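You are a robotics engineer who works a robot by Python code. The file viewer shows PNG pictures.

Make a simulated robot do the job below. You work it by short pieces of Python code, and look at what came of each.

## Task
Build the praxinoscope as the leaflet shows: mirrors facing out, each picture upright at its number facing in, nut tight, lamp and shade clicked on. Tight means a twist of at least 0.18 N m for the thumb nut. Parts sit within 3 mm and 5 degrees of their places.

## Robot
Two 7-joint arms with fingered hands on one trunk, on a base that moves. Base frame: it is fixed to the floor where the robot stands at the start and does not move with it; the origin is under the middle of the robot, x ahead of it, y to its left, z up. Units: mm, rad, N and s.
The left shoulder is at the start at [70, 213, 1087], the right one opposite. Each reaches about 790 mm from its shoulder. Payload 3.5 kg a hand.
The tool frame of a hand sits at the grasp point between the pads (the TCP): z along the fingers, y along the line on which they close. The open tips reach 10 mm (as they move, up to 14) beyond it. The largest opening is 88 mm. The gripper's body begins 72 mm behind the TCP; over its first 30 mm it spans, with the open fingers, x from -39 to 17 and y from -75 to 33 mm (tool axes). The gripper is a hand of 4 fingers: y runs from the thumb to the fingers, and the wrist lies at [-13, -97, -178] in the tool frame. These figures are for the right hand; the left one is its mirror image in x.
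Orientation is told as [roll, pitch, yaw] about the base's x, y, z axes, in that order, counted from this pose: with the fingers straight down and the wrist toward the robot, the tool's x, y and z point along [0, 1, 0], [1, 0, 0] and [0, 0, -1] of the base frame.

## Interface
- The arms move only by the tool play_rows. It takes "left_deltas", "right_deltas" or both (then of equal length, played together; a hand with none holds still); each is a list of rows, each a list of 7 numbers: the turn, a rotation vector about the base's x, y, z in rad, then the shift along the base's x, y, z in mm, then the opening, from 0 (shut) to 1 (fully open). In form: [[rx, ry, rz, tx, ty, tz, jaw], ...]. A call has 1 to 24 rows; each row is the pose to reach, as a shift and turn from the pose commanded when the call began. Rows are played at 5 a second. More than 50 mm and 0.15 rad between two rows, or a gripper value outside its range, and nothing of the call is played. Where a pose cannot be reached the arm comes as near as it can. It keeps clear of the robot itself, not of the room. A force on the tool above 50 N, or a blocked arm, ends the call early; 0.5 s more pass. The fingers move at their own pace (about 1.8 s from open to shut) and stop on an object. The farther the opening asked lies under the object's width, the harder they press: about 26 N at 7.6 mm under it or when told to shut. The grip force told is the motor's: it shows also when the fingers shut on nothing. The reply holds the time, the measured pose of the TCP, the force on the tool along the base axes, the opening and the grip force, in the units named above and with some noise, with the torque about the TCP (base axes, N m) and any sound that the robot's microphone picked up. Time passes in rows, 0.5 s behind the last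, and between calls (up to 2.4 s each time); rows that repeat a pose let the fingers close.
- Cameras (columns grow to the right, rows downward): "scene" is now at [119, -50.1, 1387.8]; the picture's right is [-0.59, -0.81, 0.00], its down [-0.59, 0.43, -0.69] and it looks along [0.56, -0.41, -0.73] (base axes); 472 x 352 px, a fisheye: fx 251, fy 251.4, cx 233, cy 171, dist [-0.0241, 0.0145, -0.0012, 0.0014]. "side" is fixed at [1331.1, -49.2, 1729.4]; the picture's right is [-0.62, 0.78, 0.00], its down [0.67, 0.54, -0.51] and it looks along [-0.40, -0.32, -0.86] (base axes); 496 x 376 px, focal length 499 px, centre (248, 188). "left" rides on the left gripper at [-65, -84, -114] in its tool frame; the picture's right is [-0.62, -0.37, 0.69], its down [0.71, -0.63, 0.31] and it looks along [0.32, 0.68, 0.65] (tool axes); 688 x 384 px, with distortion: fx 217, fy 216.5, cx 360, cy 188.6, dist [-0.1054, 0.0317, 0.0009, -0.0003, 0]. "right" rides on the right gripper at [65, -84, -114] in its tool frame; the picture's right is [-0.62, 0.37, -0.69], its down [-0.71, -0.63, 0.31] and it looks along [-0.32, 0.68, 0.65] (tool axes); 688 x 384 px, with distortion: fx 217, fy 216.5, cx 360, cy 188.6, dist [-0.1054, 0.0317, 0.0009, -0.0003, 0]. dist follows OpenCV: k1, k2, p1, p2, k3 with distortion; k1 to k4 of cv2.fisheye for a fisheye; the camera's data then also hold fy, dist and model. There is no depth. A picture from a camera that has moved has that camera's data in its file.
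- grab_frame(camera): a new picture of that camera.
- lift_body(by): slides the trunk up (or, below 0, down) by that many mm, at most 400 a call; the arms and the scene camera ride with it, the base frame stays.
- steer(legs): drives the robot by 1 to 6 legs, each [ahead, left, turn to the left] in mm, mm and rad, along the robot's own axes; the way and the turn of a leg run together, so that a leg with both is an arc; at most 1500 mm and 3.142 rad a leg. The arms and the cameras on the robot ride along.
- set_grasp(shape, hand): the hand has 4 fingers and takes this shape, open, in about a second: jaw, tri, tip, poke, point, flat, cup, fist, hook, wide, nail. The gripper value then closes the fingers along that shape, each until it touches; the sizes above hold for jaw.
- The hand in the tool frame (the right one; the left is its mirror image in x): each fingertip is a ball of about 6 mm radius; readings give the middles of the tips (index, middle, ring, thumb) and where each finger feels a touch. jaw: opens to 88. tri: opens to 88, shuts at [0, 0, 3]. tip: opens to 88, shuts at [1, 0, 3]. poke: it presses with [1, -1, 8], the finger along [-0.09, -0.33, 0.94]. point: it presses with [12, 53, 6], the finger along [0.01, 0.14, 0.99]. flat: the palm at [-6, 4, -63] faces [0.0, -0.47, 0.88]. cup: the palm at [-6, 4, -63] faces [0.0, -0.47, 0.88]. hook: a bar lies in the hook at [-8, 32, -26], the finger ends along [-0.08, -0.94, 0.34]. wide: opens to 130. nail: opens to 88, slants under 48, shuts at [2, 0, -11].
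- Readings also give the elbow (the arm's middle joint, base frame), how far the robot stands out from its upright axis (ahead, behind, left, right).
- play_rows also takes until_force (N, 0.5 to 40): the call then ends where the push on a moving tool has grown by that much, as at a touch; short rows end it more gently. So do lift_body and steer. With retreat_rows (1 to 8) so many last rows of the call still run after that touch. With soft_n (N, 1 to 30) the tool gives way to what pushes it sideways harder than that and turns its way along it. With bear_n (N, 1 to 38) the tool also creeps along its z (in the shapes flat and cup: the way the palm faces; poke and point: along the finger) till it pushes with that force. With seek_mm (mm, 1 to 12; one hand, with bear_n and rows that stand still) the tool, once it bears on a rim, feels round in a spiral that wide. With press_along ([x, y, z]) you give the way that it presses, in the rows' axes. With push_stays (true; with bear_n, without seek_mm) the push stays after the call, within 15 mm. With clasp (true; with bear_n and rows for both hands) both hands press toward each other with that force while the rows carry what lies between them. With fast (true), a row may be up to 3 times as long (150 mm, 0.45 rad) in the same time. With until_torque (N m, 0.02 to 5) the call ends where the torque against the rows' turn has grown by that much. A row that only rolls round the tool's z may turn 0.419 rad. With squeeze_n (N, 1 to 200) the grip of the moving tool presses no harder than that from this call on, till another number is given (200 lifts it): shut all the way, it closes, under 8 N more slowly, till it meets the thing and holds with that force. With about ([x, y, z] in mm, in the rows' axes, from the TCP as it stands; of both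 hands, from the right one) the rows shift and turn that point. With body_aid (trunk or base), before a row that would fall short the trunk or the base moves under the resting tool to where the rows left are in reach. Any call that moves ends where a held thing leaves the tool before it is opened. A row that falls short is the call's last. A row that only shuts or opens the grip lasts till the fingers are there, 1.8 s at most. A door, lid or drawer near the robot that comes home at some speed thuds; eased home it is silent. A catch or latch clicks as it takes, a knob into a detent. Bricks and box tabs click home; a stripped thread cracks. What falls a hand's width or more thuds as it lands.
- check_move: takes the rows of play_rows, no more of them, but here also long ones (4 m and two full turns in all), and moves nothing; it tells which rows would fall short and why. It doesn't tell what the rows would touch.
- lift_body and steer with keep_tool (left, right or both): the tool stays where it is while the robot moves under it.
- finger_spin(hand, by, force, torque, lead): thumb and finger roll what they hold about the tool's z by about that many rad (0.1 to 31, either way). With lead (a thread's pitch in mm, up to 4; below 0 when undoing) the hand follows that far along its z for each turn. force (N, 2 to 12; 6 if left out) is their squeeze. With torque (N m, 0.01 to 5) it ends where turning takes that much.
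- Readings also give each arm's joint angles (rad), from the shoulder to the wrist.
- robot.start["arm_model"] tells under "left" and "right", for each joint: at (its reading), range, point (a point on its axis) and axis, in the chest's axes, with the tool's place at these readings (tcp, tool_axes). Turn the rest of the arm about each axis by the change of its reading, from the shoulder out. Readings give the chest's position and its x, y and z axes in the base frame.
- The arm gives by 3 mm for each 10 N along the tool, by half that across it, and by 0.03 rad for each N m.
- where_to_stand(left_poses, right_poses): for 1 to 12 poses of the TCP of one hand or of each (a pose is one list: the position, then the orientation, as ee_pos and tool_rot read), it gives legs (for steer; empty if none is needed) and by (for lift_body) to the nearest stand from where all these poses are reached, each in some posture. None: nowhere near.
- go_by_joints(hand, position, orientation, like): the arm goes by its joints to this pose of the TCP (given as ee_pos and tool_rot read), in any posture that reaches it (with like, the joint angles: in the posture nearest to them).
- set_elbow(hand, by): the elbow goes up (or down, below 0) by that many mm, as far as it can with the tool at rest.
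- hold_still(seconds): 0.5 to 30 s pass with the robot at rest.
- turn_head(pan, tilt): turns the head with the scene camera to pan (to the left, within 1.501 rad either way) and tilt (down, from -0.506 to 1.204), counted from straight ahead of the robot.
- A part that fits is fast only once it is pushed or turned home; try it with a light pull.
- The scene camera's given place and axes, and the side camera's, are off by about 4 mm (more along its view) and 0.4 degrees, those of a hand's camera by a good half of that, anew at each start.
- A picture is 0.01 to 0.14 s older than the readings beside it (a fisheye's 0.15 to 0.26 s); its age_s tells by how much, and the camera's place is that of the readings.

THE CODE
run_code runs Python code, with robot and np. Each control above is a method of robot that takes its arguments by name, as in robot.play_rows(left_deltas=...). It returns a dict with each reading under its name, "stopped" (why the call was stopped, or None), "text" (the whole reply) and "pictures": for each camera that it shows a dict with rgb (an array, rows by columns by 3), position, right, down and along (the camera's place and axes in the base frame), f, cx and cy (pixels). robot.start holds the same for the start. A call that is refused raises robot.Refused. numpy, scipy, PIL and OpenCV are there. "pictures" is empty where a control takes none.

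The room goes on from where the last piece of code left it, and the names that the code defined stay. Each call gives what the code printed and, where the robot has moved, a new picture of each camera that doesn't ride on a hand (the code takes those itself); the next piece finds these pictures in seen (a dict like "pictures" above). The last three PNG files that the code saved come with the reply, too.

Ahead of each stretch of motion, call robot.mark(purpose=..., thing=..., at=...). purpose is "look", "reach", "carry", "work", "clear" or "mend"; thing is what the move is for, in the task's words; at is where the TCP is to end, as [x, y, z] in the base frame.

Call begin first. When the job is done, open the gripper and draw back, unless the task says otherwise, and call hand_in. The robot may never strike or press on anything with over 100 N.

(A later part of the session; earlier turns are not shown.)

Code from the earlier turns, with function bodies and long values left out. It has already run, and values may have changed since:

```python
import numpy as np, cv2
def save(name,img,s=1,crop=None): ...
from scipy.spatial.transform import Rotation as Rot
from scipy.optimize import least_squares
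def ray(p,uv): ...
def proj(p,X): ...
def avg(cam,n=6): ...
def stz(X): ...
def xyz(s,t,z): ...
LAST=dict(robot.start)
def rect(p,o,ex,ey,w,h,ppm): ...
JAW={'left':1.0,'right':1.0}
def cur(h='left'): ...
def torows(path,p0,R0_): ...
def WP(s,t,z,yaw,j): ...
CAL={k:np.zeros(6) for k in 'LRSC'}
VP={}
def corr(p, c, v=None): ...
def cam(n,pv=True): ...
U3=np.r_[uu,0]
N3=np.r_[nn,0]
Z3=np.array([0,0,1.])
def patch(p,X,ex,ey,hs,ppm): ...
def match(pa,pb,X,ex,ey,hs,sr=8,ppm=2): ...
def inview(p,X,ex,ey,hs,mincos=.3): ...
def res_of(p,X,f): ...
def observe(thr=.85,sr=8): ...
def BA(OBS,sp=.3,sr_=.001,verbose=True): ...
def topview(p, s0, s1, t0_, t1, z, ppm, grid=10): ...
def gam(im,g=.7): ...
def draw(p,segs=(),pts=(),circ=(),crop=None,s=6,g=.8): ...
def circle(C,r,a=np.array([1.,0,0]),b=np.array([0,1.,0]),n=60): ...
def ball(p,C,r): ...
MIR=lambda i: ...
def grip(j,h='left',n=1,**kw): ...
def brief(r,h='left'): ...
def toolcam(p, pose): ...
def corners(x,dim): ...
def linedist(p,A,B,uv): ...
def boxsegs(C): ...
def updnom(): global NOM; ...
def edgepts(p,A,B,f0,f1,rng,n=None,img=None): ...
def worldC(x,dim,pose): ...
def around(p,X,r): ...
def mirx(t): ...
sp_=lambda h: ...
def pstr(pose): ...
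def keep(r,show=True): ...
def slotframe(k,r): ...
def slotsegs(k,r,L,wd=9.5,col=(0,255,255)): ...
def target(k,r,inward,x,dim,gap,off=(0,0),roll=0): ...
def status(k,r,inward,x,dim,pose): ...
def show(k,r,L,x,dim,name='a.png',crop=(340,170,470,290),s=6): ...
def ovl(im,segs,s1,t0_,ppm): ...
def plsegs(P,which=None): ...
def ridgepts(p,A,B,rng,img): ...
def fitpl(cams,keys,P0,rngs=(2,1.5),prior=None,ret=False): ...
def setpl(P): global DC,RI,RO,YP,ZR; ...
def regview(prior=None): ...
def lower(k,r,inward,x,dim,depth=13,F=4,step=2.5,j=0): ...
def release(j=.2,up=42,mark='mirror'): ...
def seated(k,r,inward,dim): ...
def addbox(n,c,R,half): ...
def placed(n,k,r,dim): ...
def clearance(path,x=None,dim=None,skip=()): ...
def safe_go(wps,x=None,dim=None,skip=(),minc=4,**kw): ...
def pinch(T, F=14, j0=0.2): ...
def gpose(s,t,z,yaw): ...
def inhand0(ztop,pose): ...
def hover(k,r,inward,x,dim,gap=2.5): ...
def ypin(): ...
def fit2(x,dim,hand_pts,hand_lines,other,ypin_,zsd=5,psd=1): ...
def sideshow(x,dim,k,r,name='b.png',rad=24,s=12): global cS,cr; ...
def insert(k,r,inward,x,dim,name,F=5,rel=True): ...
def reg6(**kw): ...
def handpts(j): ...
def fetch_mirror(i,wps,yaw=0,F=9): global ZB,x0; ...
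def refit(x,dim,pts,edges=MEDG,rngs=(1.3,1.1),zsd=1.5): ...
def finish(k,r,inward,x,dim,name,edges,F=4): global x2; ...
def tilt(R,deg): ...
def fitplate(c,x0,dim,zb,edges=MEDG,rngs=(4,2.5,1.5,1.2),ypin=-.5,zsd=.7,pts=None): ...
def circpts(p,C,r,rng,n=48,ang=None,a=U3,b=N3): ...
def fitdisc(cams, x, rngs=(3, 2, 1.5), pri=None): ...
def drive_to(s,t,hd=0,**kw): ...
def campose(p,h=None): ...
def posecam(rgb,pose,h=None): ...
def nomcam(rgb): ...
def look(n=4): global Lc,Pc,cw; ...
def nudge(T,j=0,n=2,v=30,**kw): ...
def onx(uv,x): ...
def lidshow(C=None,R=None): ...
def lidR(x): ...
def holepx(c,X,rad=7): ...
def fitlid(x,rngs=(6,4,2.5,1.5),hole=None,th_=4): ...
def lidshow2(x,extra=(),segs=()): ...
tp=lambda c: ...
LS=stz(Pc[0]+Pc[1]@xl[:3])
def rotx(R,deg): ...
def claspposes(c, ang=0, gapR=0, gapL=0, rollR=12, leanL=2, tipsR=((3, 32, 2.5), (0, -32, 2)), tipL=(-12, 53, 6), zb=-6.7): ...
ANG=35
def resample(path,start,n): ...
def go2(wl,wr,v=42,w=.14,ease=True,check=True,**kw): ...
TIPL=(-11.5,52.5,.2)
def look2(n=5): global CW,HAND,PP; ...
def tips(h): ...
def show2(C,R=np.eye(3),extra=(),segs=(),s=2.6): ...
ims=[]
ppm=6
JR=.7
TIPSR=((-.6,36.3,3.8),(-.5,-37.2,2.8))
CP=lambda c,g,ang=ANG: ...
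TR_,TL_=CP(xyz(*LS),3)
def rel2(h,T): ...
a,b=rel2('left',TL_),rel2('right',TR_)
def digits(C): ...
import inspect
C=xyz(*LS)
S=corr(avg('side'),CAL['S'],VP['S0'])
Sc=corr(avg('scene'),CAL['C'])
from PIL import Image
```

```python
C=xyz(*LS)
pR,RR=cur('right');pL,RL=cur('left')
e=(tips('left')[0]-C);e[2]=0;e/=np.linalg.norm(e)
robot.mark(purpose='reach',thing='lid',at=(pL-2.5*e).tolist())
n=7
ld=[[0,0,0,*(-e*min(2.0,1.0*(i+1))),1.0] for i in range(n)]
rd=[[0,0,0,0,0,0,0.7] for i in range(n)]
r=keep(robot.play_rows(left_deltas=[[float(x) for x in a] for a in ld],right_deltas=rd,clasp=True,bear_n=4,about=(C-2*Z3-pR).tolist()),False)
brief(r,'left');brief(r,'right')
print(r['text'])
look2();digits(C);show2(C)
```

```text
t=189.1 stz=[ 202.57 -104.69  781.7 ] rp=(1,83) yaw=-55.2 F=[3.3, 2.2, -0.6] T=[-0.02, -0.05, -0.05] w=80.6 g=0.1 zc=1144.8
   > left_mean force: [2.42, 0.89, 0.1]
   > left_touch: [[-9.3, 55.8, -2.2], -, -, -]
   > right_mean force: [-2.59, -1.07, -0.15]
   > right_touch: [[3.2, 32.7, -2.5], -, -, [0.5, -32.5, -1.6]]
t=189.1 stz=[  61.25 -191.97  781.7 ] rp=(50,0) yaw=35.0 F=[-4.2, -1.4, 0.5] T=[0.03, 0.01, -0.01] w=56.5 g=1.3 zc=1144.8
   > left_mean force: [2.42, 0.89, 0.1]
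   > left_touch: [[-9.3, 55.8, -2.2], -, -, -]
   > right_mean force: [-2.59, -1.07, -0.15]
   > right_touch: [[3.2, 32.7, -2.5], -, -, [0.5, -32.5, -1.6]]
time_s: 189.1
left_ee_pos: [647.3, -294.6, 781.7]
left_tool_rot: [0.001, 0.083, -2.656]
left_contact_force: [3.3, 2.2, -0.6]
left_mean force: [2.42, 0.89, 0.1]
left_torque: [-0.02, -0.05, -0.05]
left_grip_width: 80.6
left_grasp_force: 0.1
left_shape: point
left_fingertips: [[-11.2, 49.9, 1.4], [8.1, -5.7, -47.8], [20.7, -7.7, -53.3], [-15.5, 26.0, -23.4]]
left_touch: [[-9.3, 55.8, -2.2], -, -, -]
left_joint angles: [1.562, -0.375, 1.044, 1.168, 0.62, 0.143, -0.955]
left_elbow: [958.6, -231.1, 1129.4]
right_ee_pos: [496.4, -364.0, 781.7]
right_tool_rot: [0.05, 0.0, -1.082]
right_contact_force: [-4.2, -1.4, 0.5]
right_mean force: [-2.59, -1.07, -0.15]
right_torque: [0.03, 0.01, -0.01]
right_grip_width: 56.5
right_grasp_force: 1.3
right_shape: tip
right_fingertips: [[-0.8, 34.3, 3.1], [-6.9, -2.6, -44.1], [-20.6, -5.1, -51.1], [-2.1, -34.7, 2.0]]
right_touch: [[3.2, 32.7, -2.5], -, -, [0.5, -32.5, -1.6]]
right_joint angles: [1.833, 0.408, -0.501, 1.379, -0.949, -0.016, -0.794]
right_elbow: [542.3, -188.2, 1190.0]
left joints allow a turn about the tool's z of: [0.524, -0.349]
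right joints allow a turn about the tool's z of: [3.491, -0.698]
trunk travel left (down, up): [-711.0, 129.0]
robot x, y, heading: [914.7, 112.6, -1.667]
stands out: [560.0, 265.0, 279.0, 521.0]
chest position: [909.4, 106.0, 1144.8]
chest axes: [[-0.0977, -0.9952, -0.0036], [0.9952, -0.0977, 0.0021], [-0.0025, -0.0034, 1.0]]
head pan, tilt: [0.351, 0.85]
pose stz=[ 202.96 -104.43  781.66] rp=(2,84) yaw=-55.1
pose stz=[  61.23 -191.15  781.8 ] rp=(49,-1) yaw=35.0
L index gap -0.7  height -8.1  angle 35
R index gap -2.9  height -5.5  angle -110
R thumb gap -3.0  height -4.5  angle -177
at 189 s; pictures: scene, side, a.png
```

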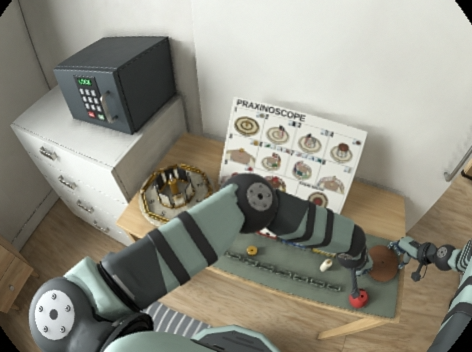

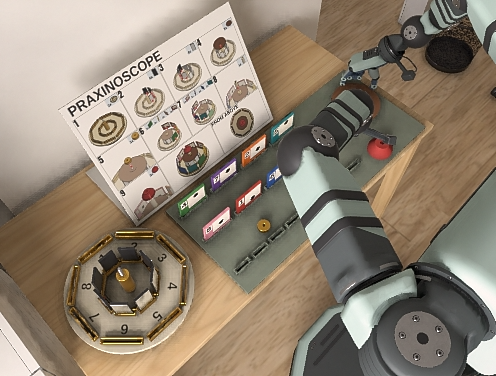

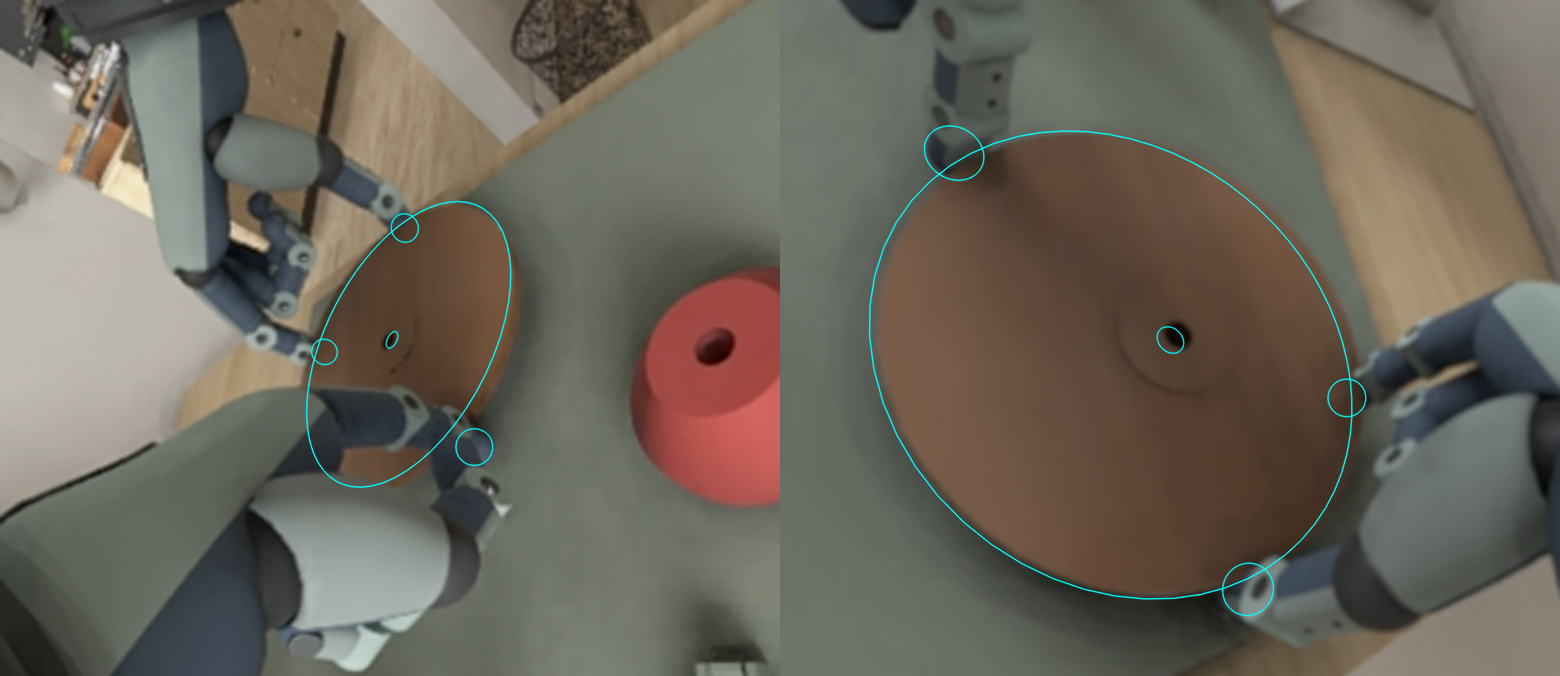

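```python
def lidR2(x):return Rot.from_rotvec(x[3]*U3+x[4]*N3).as_matrix()
def fitlid2(x,rngs=(4,2.5,1.5),ang=None,hs=('left','right'),holes=('left','right'),quiet=False):
    # x: s,t,z of top centre, tilt about s and t axes
    x=np.array(x,float);r0=59.8;A0=ANG if ang is None else ang
    Ms=np.stack([U3,N3,Z3],1)
    sect={'right':np.r_[np.linspace(15,110,16),np.linspace(-90,-15,14),np.linspace(-8,-8,0)]+0.,'left':np.r_[np.linspace(40,120,12),np.linspace(-110,-50,8)]}
    for rng in rngs:
        R=lidR2(x);C=xyz(*x[:3]);a=R@U3;b=R@N3;n=R@Z3;E=[]
        for h in hs:
            c=CW[h]
            for t in np.radians(sect[h]+A0):
                rad=np.cos(t)*a+np.sin(t)*b;near=(c['position']-(C+r0*rad))@rad>0
                e=circpts(c,C-4*n*near,r0,rng,ang=[t],a=a,b=b)
                if len(e):E.append((c,4.*near,ray(c,e)[0]))
        HP={h:holepx(CW[h],C,6 if h=='right' else 4) for h in holes}
        def f(x):
            R=lidR2(x);C=xyz(*x[:3]);n=R@Z3;r=[]
            for c,dz,d in E:
                Cc=C-dz*n;l=((Cc-c['position'])@n)/(d@n);P=c['position']+d*l;rad=(P-Cc)/np.linalg.norm(P-Cc);tg=np.cross(n,rad)
                m=np.cross(tg,d);m/=np.linalg.norm(m)
                r.append((np.linalg.norm(P-Cc)-r0)*abs(m@rad)/l*217)
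            r=np.array(r)/.5
            return np.r_[np.sign(r)*np.sqrt(np.log1p(r*r)),np.concatenate([(proj(CW[h],C-.2*n)-HP[h])/.4 for h in holes]+[[]])]
        s=least_squares(f,x,x_scale=[1,1,1,.02,.02]);x=s.x
    if not quiet:print('lid',x[:3],'tilt about s,t',np.degrees(x[3:]),'med',np.median(np.abs(s.fun)).round(2),len(s.fun),'holes',s.fun[len(E):].round(1),'sd',np.sqrt(np.diag(np.linalg.inv(s.jac.T@s.jac)))*[1,1,1,57,57])
    return x
def lidshow(x,**kw):
    R=lidR2(x);C=xyz(*x[:3]);Rm=np.stack([R@U3,R@N3,R@Z3],1)
    show2(C,Rm,extra=[circle(C-4*Rm[:,2],59.8,Rm[:,0],Rm[:,1])]+list(kw.pop('extra',[])),**kw)
    for n,t in(('L index',tips('left')[0]),('R index',tips('right')[0]),('R thumb',tips('right')[3])):
        d=Rm.T@(t-C);print('  ',n,'gap %.1f  height %.1f  angle %.0f'%(np.hypot(d[0],d[1])-65.8,d[2],np.degrees(np.arctan2(d[1],d[0]))))
print(U3,N3)
LX=fitlid2([102.4,-161.5,785,0,0]);lidshow(LX)
```

```text
[ 0.99 -0.12  0.  ] [0.12 0.99 0.  ]
Traceback (most recent call last):
  File "code99", line 33, in <module>
    LX=fitlid2([102.4,-161.5,785,0,0]);lidshow(LX)
  File "code99", line 24, in fitlid2
    s=least_squares(f,x,x_scale=[1,1,1,.02,.02]);x=s.x
  File "code99", line 19, in f
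    Cc=C-dz*n;l=((Cc-c['position'])@n)/(d@n);P=c['position']+d*l;rad=(P-Cc)/np.linalg.norm(P-Cc);tg=np.cross(n,rad)
                                        ~^~
ValueError: matmul: Input operand 0 does not have enough dimensions (has 0, gufunc core with signature (n?,k),(k,m?)->(n?,m?) requires 1)
at 189 s; pictures: none, as the robot has not moved
```

```python
src=inspect.getsource(fitlid2).replace("ray(c,e)[0]","np.reshape(ray(c,e),3)")
SRC_fitlid2=src;exec(src)
LX=fitlid2([102.4,-161.5,785,0,0]);lidshow(LX)
```

```text
lid [ 102.96 -162.38  785.46] tilt about s,t [-1.91  1.46] med 0.43 47 holes [-1.3  0.3  0.1  0.7] sd [0.15 0.1  0.27 0.33 0.37]
   L index gap 0.1  height -6.8  angle 36
   R index gap -4.6  height -9.2  angle -111
   R thumb gap -2.7  height -7.4  angle -179
at 189 s; pictures: a.png
```

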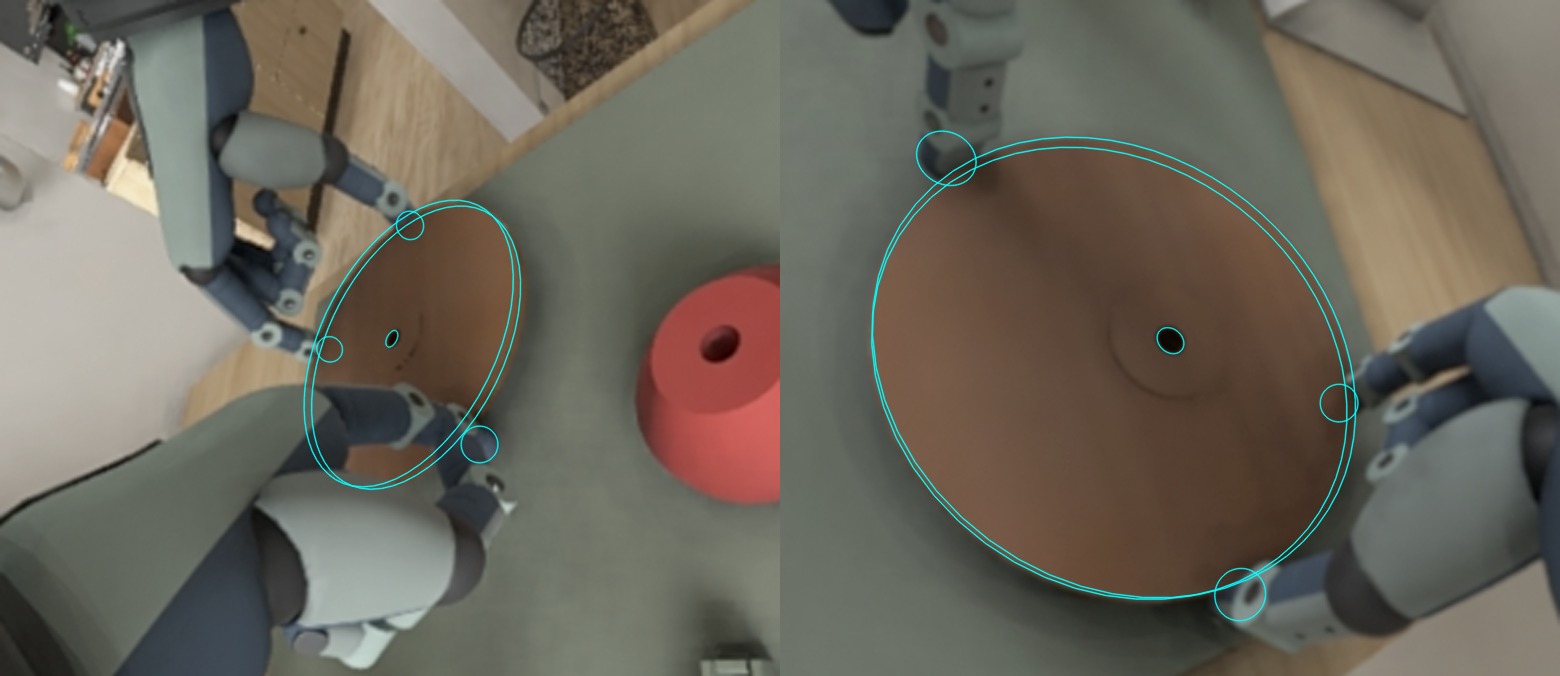

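```python
def clasp_move(d,rv=(0,0,0),n=6,F=4,C=None,tail=0,prof=None,**kw):
    C=xyz(*LX[:3])-2*Z3 if C is None else C
    f=np.r_[(1-np.cos(np.pi*np.arange(1,n+1)/n))/2,np.ones(tail)] if prof is None else prof
    row=lambda a,j:[*map(float,np.array(rv)*a),*map(float,np.array(d)*a),float(j)]
    r=keep(robot.play_rows(left_deltas=[row(a,JAW['left']) for a in f],right_deltas=[row(a,JAW['right']) for a in f],clasp=True,bear_n=F,about=(C-cur('right')[0]).tolist(),**kw),False)
    brief(r,'left');brief(r,'right');print(r['left_fingertips'][0],r['right_fingertips'][0],r['right_fingertips'][3],r['stopped']);return r
robot.mark(purpose='carry',thing='lid',at=(cur('right')[0]+20*Z3).tolist())
r=clasp_move([0,0,20],n=6)
look2();LX=fitlid2(LX+[0,0,20,0,0]);lidshow(LX)
```

```text
t=190.8 stz=[ 203.64 -101.94  801.9 ] rp=(0,86) yaw=-55.3 F=[3.8, 1.9, -0.2] T=[0.04, -0.04, -0.1] w=0.2 g=0.0 zc=1144.8
   > left_touch: [[-9.0, 59.6, -3.3], -, -, -]
   > right_touch: [[3.2, 33.8, -4.4], -, -, [0.6, -33.0, -0.7]]
t=190.8 stz=[  59.22 -192.62  802.  ] rp=(48,0) yaw=35.0 F=[-3.8, -2.0, 0.0] T=[-0.01, -0.01, 0.0] w=55.8 g=0.1 zc=1144.8
   > left_touch: [[-9.0, 59.6, -3.3], -, -, -]
   > right_touch: [[3.2, 33.8, -4.4], -, -, [0.6, -33.0, -0.7]]
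[-12.7, 54.0, 0.1] [-0.6, 35.2, 3.3] [-2.3, -36.0, 2.2] None
pose stz=[ 203.96 -101.91  801.34] rp=(-0,86) yaw=-55.3
pose stz=[  59.83 -191.84  801.87] rp=(48,-0) yaw=35.0
lid [ 100.84 -163.68  805.94] tilt about s,t [-2.47  1.7 ] med 0.42 44 holes [-3.6  2.1 -1.7  1.3] sd [0.16 0.11 0.25 0.36 0.34]
   L index gap 0.9  height -6.0  angle 39
   R index gap -5.2  height -10.5  angle -110
   R thumb gap -2.6  height -8.2  angle 180
at 191 s; pictures: scene, side, a.png
```

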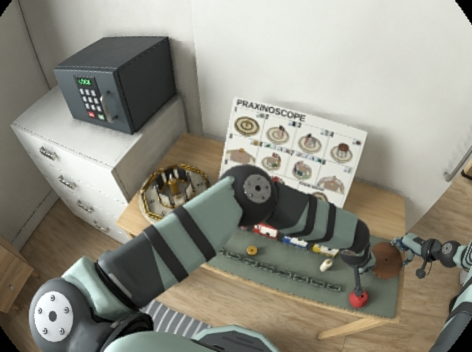

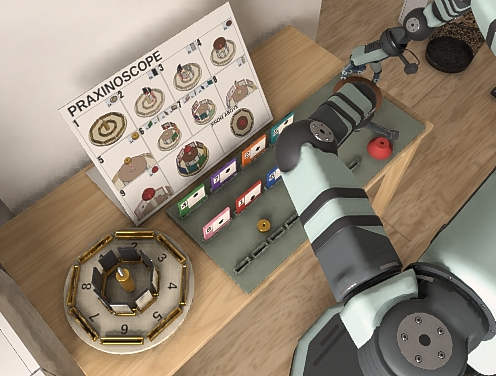

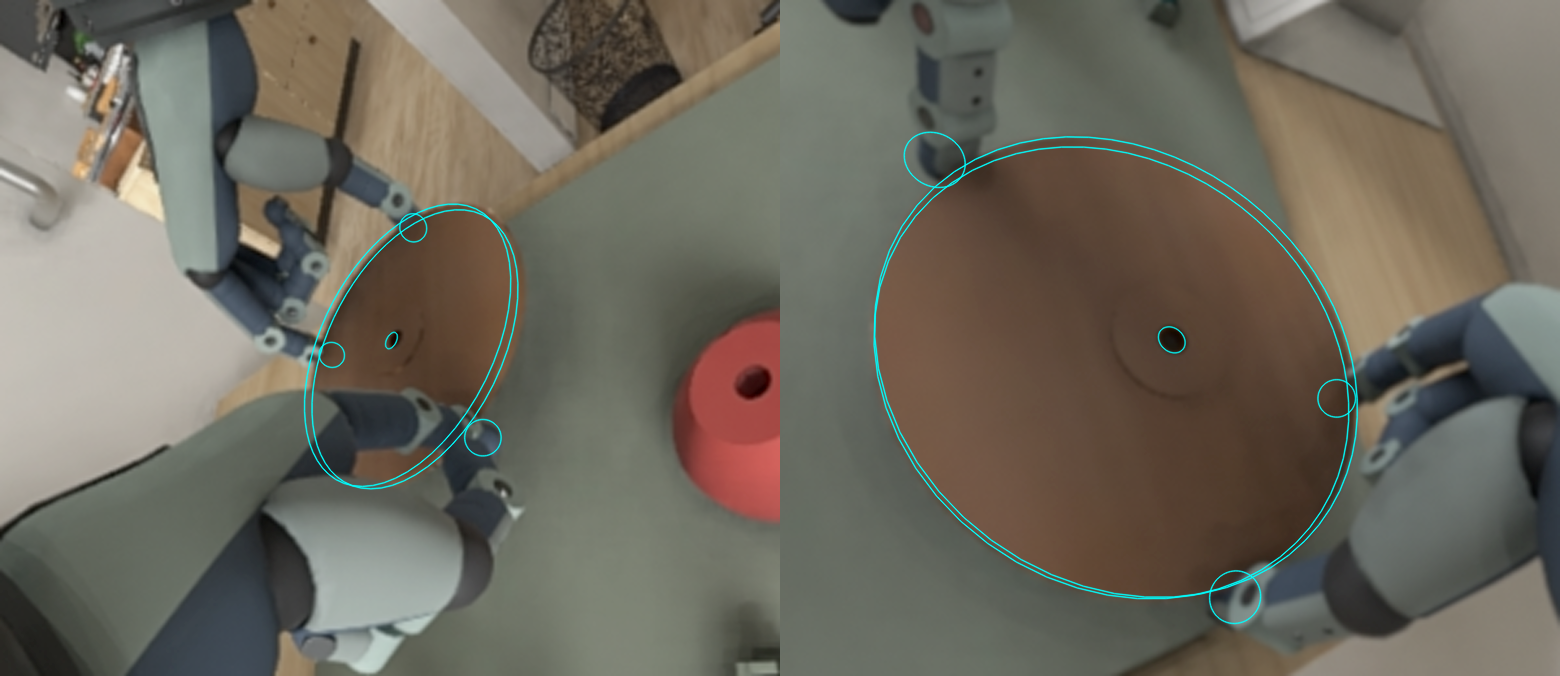

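```python
def lid_in(h,x):
    p,R=PP[h];return R.T@(xyz(*x[:3])-p), R.T@lidR2(x)@Z3
print(lid_in('right',LX),lid_in('left',LX))
h0={h:holepx(CW[h],xyz(*LX[:3]),6 if h=='right' else 4) for h in CW};im0={h:CW[h]['rgb'].copy() for h in CW}
r=keep(robot.hold_still(seconds=2),False);brief(r,'left');brief(r,'right');print(r['left_fingertips'][0],r['right_fingertips'][0],r['right_fingertips'][3])
look2();LX=fitlid2(LX);lidshow(LX)
print(lid_in('right',LX),lid_in('left',LX))
print({h:holepx(CW[h],xyz(*LX[:3]),6 if h=='right' else 4)-h0[h] for h in CW})
```

```text
(array([49.88,  0.45, -1.67]), array([ 0.1 , -0.02, -1.  ])) (array([ -7.85, 119.11, -14.92]), array([-0.02, -0.13, -0.99]))
t=192.8 stz=[ 203.77 -102.13  802.1 ] rp=(4,84) yaw=-55.3 F=[3.3, 1.8, 0.1] T=[-0.03, -0.04, -0.02] w=80.7 g=0.0 zc=1144.8
   > left_mean force: [3.75, 1.85, -0.42]
   > left_touch: [[-9.6, 58.5, -2.4], -, -, -]
   > right_mean force: [-3.66, -1.94, 0.06]
   > right_touch: [[3.3, 33.9, -3.5], -, -, [2.4, -33.6, -1.9]]
t=192.8 stz=[  59.39 -192.4   802.  ] rp=(47,0) yaw=35.2 F=[-4.3, -1.7, 0.5] T=[0.01, -0.05, 0.01] w=55.9 g=0.9 zc=1144.8
   > left_mean force: [3.75, 1.85, -0.42]
   > left_touch: [[-9.6, 58.5, -2.4], -, -, -]
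   > right_mean force: [-3.66, -1.94, 0.06]
   > right_touch: [[3.3, 33.9, -3.5], -, -, [2.4, -33.6, -1.9]]
[-13.0, 52.8, -1.0] [-0.6, 35.2, 3.3] [-2.3, -36.0, 2.2]
pose stz=[ 204.11 -102.07  801.51] rp=(2,85) yaw=-55.3
pose stz=[  60.01 -191.66  801.86] rp=(48,-0) yaw=35.1
lid [ 100.95 -163.3   806.52] tilt about s,t [-2.2   1.68] med 0.3 44 holes [-4.   1.7 -2.1  2.2] sd [0.16 0.1  0.26 0.37 0.34]
   L index gap 1.7  height -5.4  angle 39
   R index gap -5.1  height -10.8  angle -110
   R thumb gap -2.6  height -8.8  angle 180
(array([49.97,  0.34, -2.28]), array([ 0.09, -0.01, -1.  ])) (array([ -8.33, 118.81, -15.2 ]), array([-0.01, -0.13, -0.99]))
{'left': array([ 0.29, -0.22]), 'right': array([ 0.43, -0.68])}
at 193 s; pictures: scene, side, a.png
```

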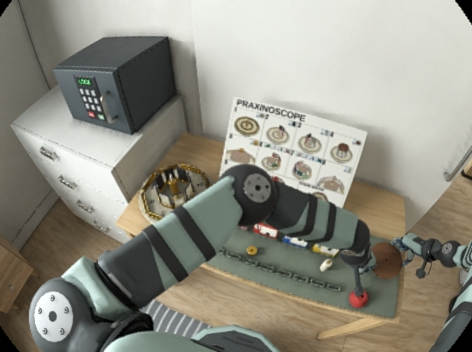

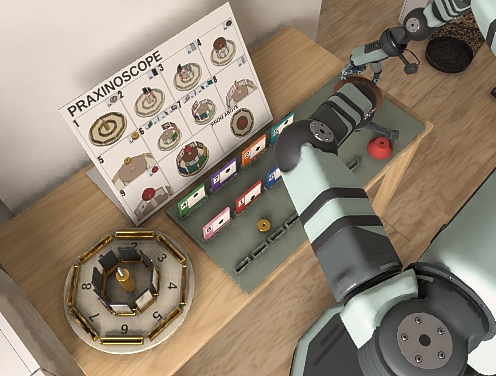

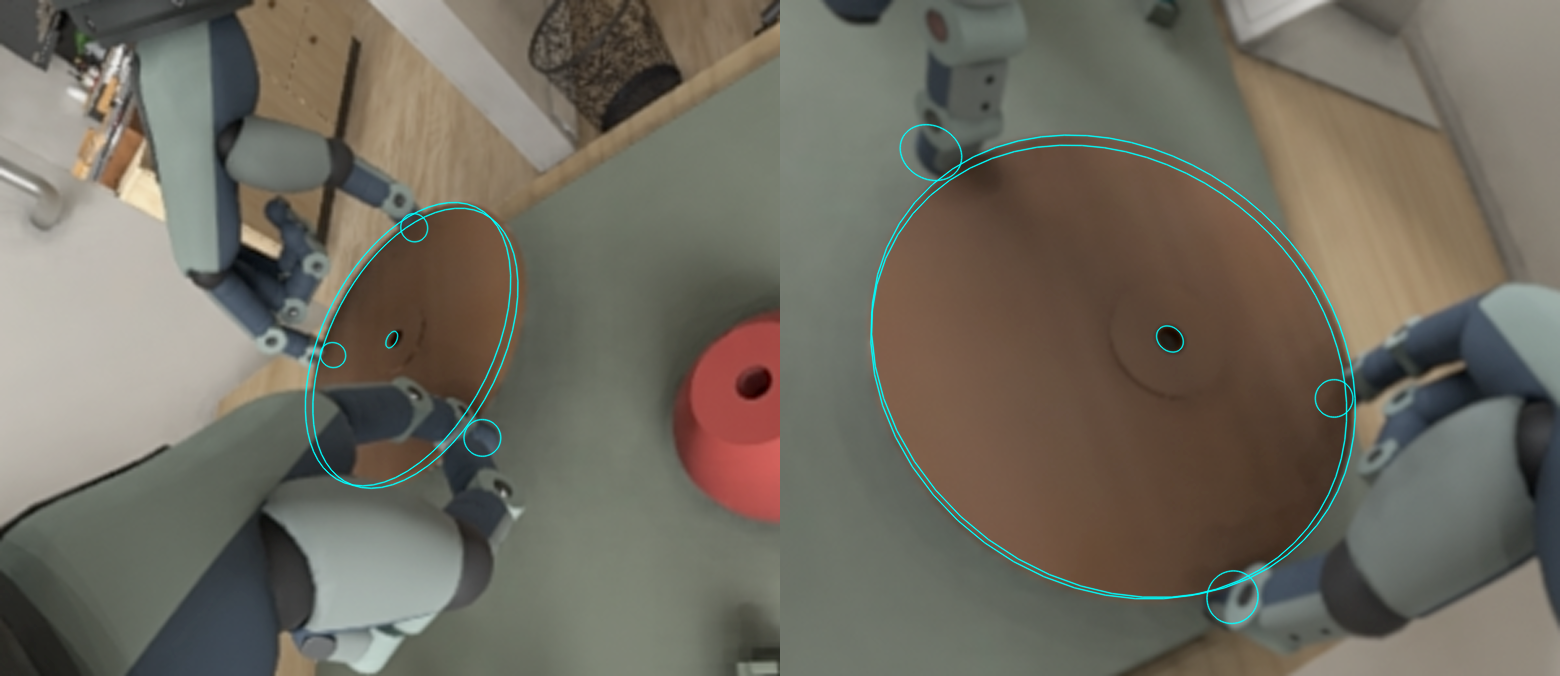

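```python
def clasp_path(wps,rv,v=38):
    # wps: lid shifts (base frame) ; returns rows (rv,shift)
    P=np.array([np.zeros(3)]+[np.array(w,float) for w in wps]);D=[P[0]]
    for a,b in zip(P[:-1],P[1:]):
        m=max(1,int(np.ceil(np.linalg.norm(b-a)/2)));D+=[a+(b-a)*i/m for i in range(1,m+1)]
    D=np.array(D);k=min(20,len(D)//3)
    if k>1:
        Dp=np.r_[2*D[0]-D[k:0:-1],D,2*D[-1]-D[-2:-k-2:-1]];D=np.stack([np.convolve(Dp[:,i],np.ones(2*k+1)/(2*k+1),'valid') for i in range(3)],1)
    c=np.r_[0,np.cumsum(np.linalg.norm(np.diff(D,axis=0),axis=1))];L=c[-1]
    n=max(4,int(np.ceil(L/v+3)));w=np.ones(n);e=min(3,n//2);ramp=np.array([.2,.5,.8])[:e] if e==3 else np.array([.35,.8]);w[:e]=ramp;w[-e:]=ramp[::-1]
    f=np.cumsum(w)/w.sum()
    return [(np.array(rv)*a,np.array([np.interp(a*L,c,D[:,i]) for i in range(3)])) for a in f]
def clasp_check(rows,C):
    a={}
    for h in('left','right'):
        p,R=cur(h);a[h+'_deltas']=[[*map(float,rv),*map(float,C+d+Rot.from_rotvec(rv).apply(p-C)-p),float(JAW[h])] for rv,d in rows]
    return robot.check_move(**a)['text']
def clasp_rows(rows,C,F=4,**kw):
    a={h+'_deltas':[[*map(float,rv),*map(float,d),float(JAW[h])] for rv,d in rows] for h in('left','right')}
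    r=keep(robot.play_rows(**a,clasp=True,bear_n=F,about=(C-cur('right')[0]).tolist(),**kw),False)
    brief(r,'left');brief(r,'right');print(r['left_fingertips'][0],r['right_fingertips'][0],r['right_fingertips'][3],r['stopped']);return r
C=xyz(*LX[:3]);rv=-(LX[3]*U3+LX[4]*N3)
rows=clasp_path([xyz(104,-160,900)-C,xyz(200,-150,926)-C,xyz(607,-157,926)-C],rv)
print(len(rows));print(clasp_check(rows,C)[:900])
print([np.round(stz(C+d)) for _,d in rows])
```

```text
19
every row is in reach
left fingertips at the last pose, as now bent (base frame): [[1099.0, -363.0, 921.0], [1155.0, -357.0, 975.0], [1162.0, -368.0, 980.0], [1119.0, -350.0, 947.0]]
right fingertips at the last pose, as now bent (base frame): [[1014.0, -450.0, 915.0], [988.0, -422.0, 958.0], [974.0, -427.0, 964.0], [980.0, -388.0, 916.0]]
[array([ 101., -163.,  814.]), array([ 102., -162.,  832.]), array([ 103., -161.,  862.]), array([ 116., -159.,  895.]), array([ 148., -155.,  912.]), array([ 184., -152.,  921.]), array([ 220., -151.,  925.]), array([ 257., -151.,  926.]), array([ 294., -152.,  926.]), array([ 331., -152.,  926.]), array([ 368., -153.,  926.]), array([ 404., -154.,  926.]), array([ 441., -154.,  926.]), array([ 478., -155.,  926.]), array([ 515., -155.,  926.]), array([ 552., -156.,  926.]), array([ 581., -157.,  926.]), array([ 600., -157.,  926.]), array([ 607., -157.,  926.])]
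at 193 s; pictures: scene, side
```

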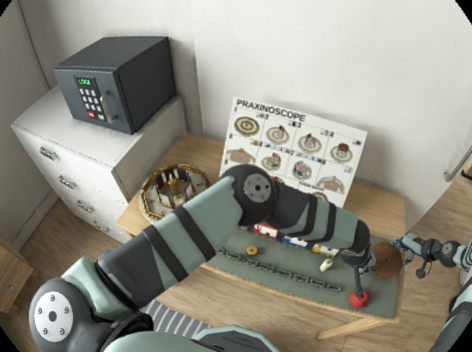

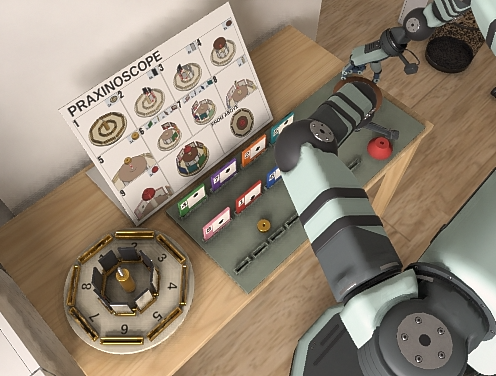

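```python
rows=clasp_path([xyz(104,-160,895)-C,xyz(190,-155,926)-C],rv,v=17)
print(len(rows))
robot.mark(purpose='carry',thing='lid',at=(cur('right')[0]+rows[-1][1]).tolist())
r=clasp_rows(rows,C,F=4.5)
look2();LX=fitlid2([190,-155,926,0,0],rngs=(6,4,2.5,1.5));lidshow(LX)
print(lid_in('right',LX),lid_in('left',LX))
```

```text
14
t=196.0 stz=[294.86 -94.07 927.2 ] rp=(-20,126) yaw=-55.6 F=[0.1, -1.1, -0.2] T=[-0.01, -0.02, -0.01] w=0.1 g=0.1 zc=1147.1
t=196.0 stz=[ 146.16 -185.17  917.6 ] rp=(96,9) yaw=34.8 F=[0.0, 0.3, 0.4] T=[-0.02, -0.03, 0.02] w=59.2 g=0.1 zc=1147.1
[-11.5, 52.9, 0.0] [-0.9, 36.3, 3.1] [-0.3, -37.9, 1.2] None
pose stz=[295.25 -93.18 927.03] rp=(-19,127) yaw=-55.6
pose stz=[ 146.5  -184.91  918.25] rp=(95,9) yaw=34.8
lid [ 188.25 -141.26  935.78] tilt about s,t [-8.37 10.39] med 0.19 11 holes [ 0.2 -0.1  0.1 -0.1] sd [0.23 0.27 0.38 0.57 0.52]
   L index gap -0.4  height -0.5  angle 26
   R index gap 5.8  height -35.0  angle -103
   R thumb gap -6.1  height -31.2  angle -171
(array([ 60.59, -12.12, -11.72]), array([ 0.32, -0.02, -0.95])) (array([-21.16, 113.43, -22.91]), array([-0.04, -0.35, -0.94]))
at 196 s; pictures: scene, side, a.png
```

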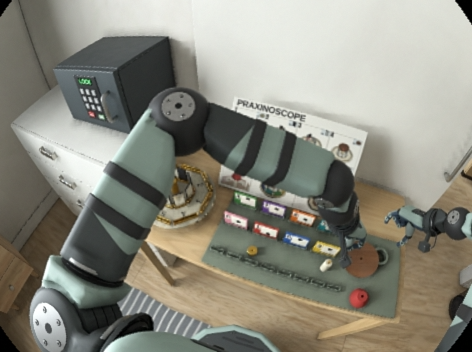

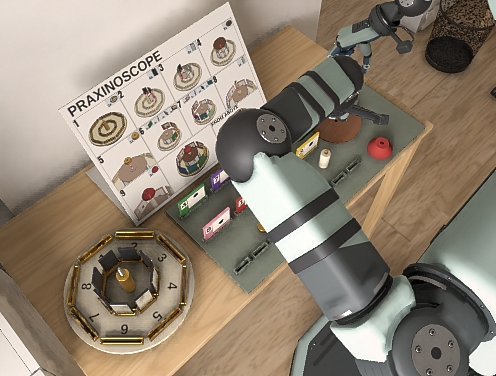

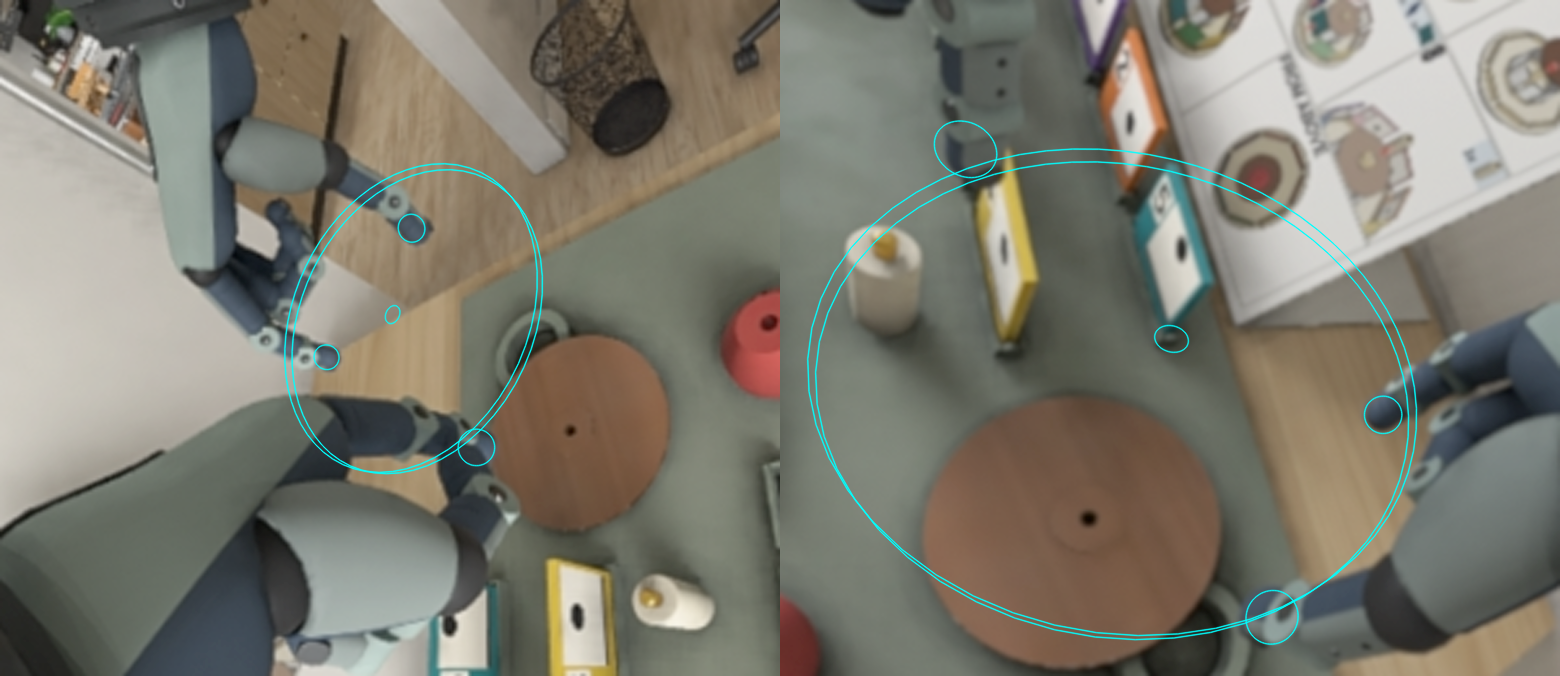

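```python
print(r['text'])
ims=[]
for h in('left','right'):
    c=CW[h];u_,v_=np.round(proj(c,xyz(150,-155,772))).astype(int);print(u_,v_)
    u_=int(np.clip(u_,80,608));v_=int(np.clip(v_,80,304))
    ims.append(draw(c,crop=(u_-80,v_-80,u_+80,v_+80),s=5))
save('a.png',np.hstack(ims))
S=corr(avg('side'),CAL['S'],VP['S0']);Sc=corr(avg('scene'),CAL['C'])
ims=[]
for c in(S,Sc):
    u_,v_=np.round(proj(c,xyz(150,-155,772))).astype(int);print(u_,v_)
    ims.append(draw(c,crop=(u_-50,v_-50,u_+50,v_+50),s=8))
save('b.png',np.hstack(ims))
```

```text
time_s: 196.0
left_ee_pos: [740.2, -295.3, 927.2]
left_tool_rot: [-0.02, 0.126, -2.664]
left_contact_force: [0.1, -1.1, -0.2]
left_torque: [-0.01, -0.02, -0.01]
left_grip_width: 0.1
left_grasp_force: 0.1
left_shape: point
left_fingertips: [[-11.5, 52.9, 0.0], [8.1, -5.7, -47.8], [20.7, -7.7, -53.3], [-15.5, 26.0, -23.4]]
left_joint angles: [1.946, -0.009, 1.25, 1.695, 0.806, 0.014, -0.789]
left_elbow: [1059.3, -250.4, 1245.9]
right_ee_pos: [581.5, -367.6, 917.6]
right_tool_rot: [0.096, 0.009, -1.085]
right_contact_force: [0.0, 0.3, 0.4]
right_torque: [-0.02, -0.03, 0.02]
right_grip_width: 59.2
right_grasp_force: 0.1
right_shape: tip
right_fingertips: [[-0.9, 36.3, 3.1], [-7.0, -2.3, -39.6], [-21.0, -6.8, -45.9], [-0.3, -37.9, 1.2]]
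right_joint angles: [2.271, 0.126, -0.581, 1.78, -0.939, -0.093, -0.665]
right_elbow: [614.7, -167.7, 1315.4]
left joints allow a turn about the tool's z of: [1.571, -0.873]
right joints allow a turn about the tool's z of: [1.047, -1.222]
trunk travel left (down, up): [-711.0, 129.0]
robot x, y, heading: [914.7, 112.6, -1.667]
stands out: [558.0, 265.0, 271.0, 440.0]
chest position: [909.6, 106.8, 1147.1]
chest axes: [[-0.0977, -0.9952, -0.0035], [0.9952, -0.0977, 0.0012], [-0.0015, -0.0034, 1.0]]
head pan, tilt: [0.351, 0.85]
393 151
249 260
344 117
367 262
at 196 s; pictures: a.png, b.png
```

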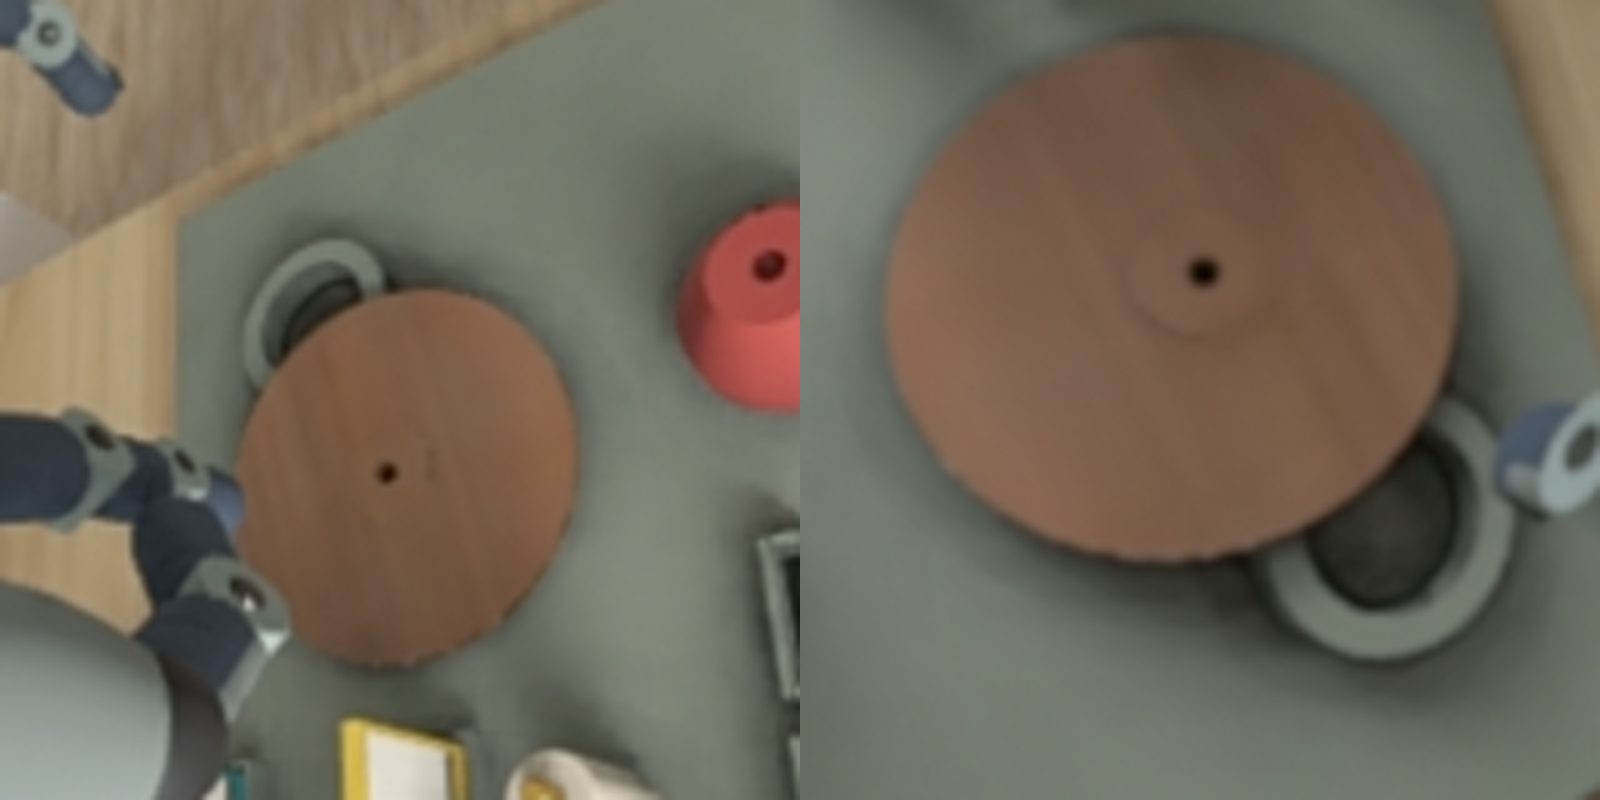

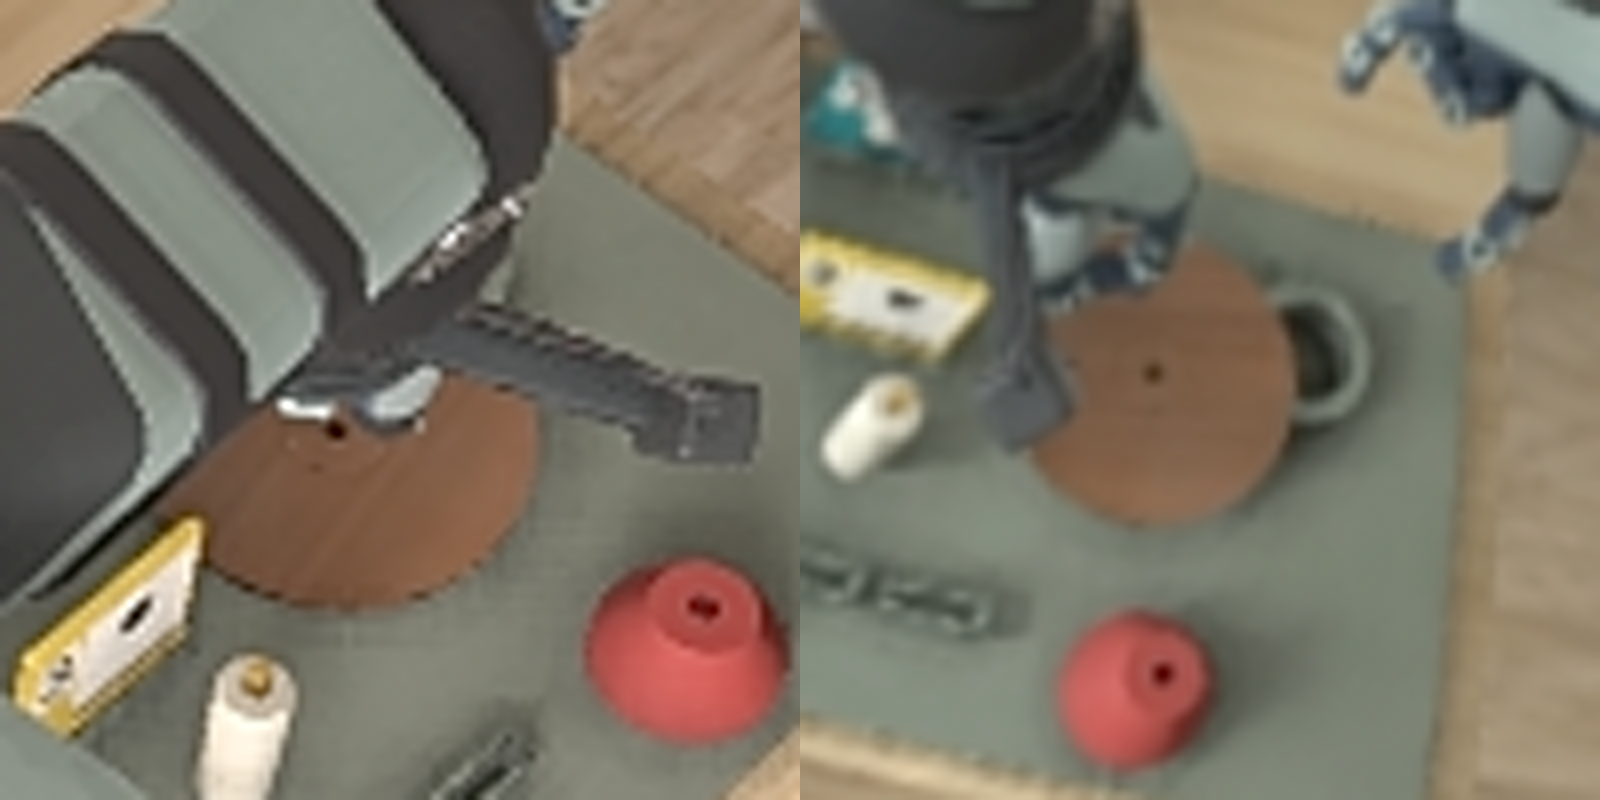

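```python
look2(8)
hl=holepx(CW['left'],xyz(165,-158,778),10);hr=holepx(CW['right'],xyz(165,-158,778),12)
print(hl,hr,proj(CW['left'],xyz(165,-158,778)),proj(CW['right'],xyz(165,-158,778)))
save('a.png',np.hstack([topview(CW[h],40,260,-260,-60,780,3.5,grid=20) for h in('left','right')]))
```

```text
pose stz=[295.25 -93.18 927.03] rp=(-19,127) yaw=-55.6
pose stz=[ 146.5  -184.91  918.25] rp=(95,9) yaw=34.8
[390.04 165.2 ] [249.26 234.2 ] [390.32 158.47] [249.91 245.18]
at 196 s; pictures: a.png
```

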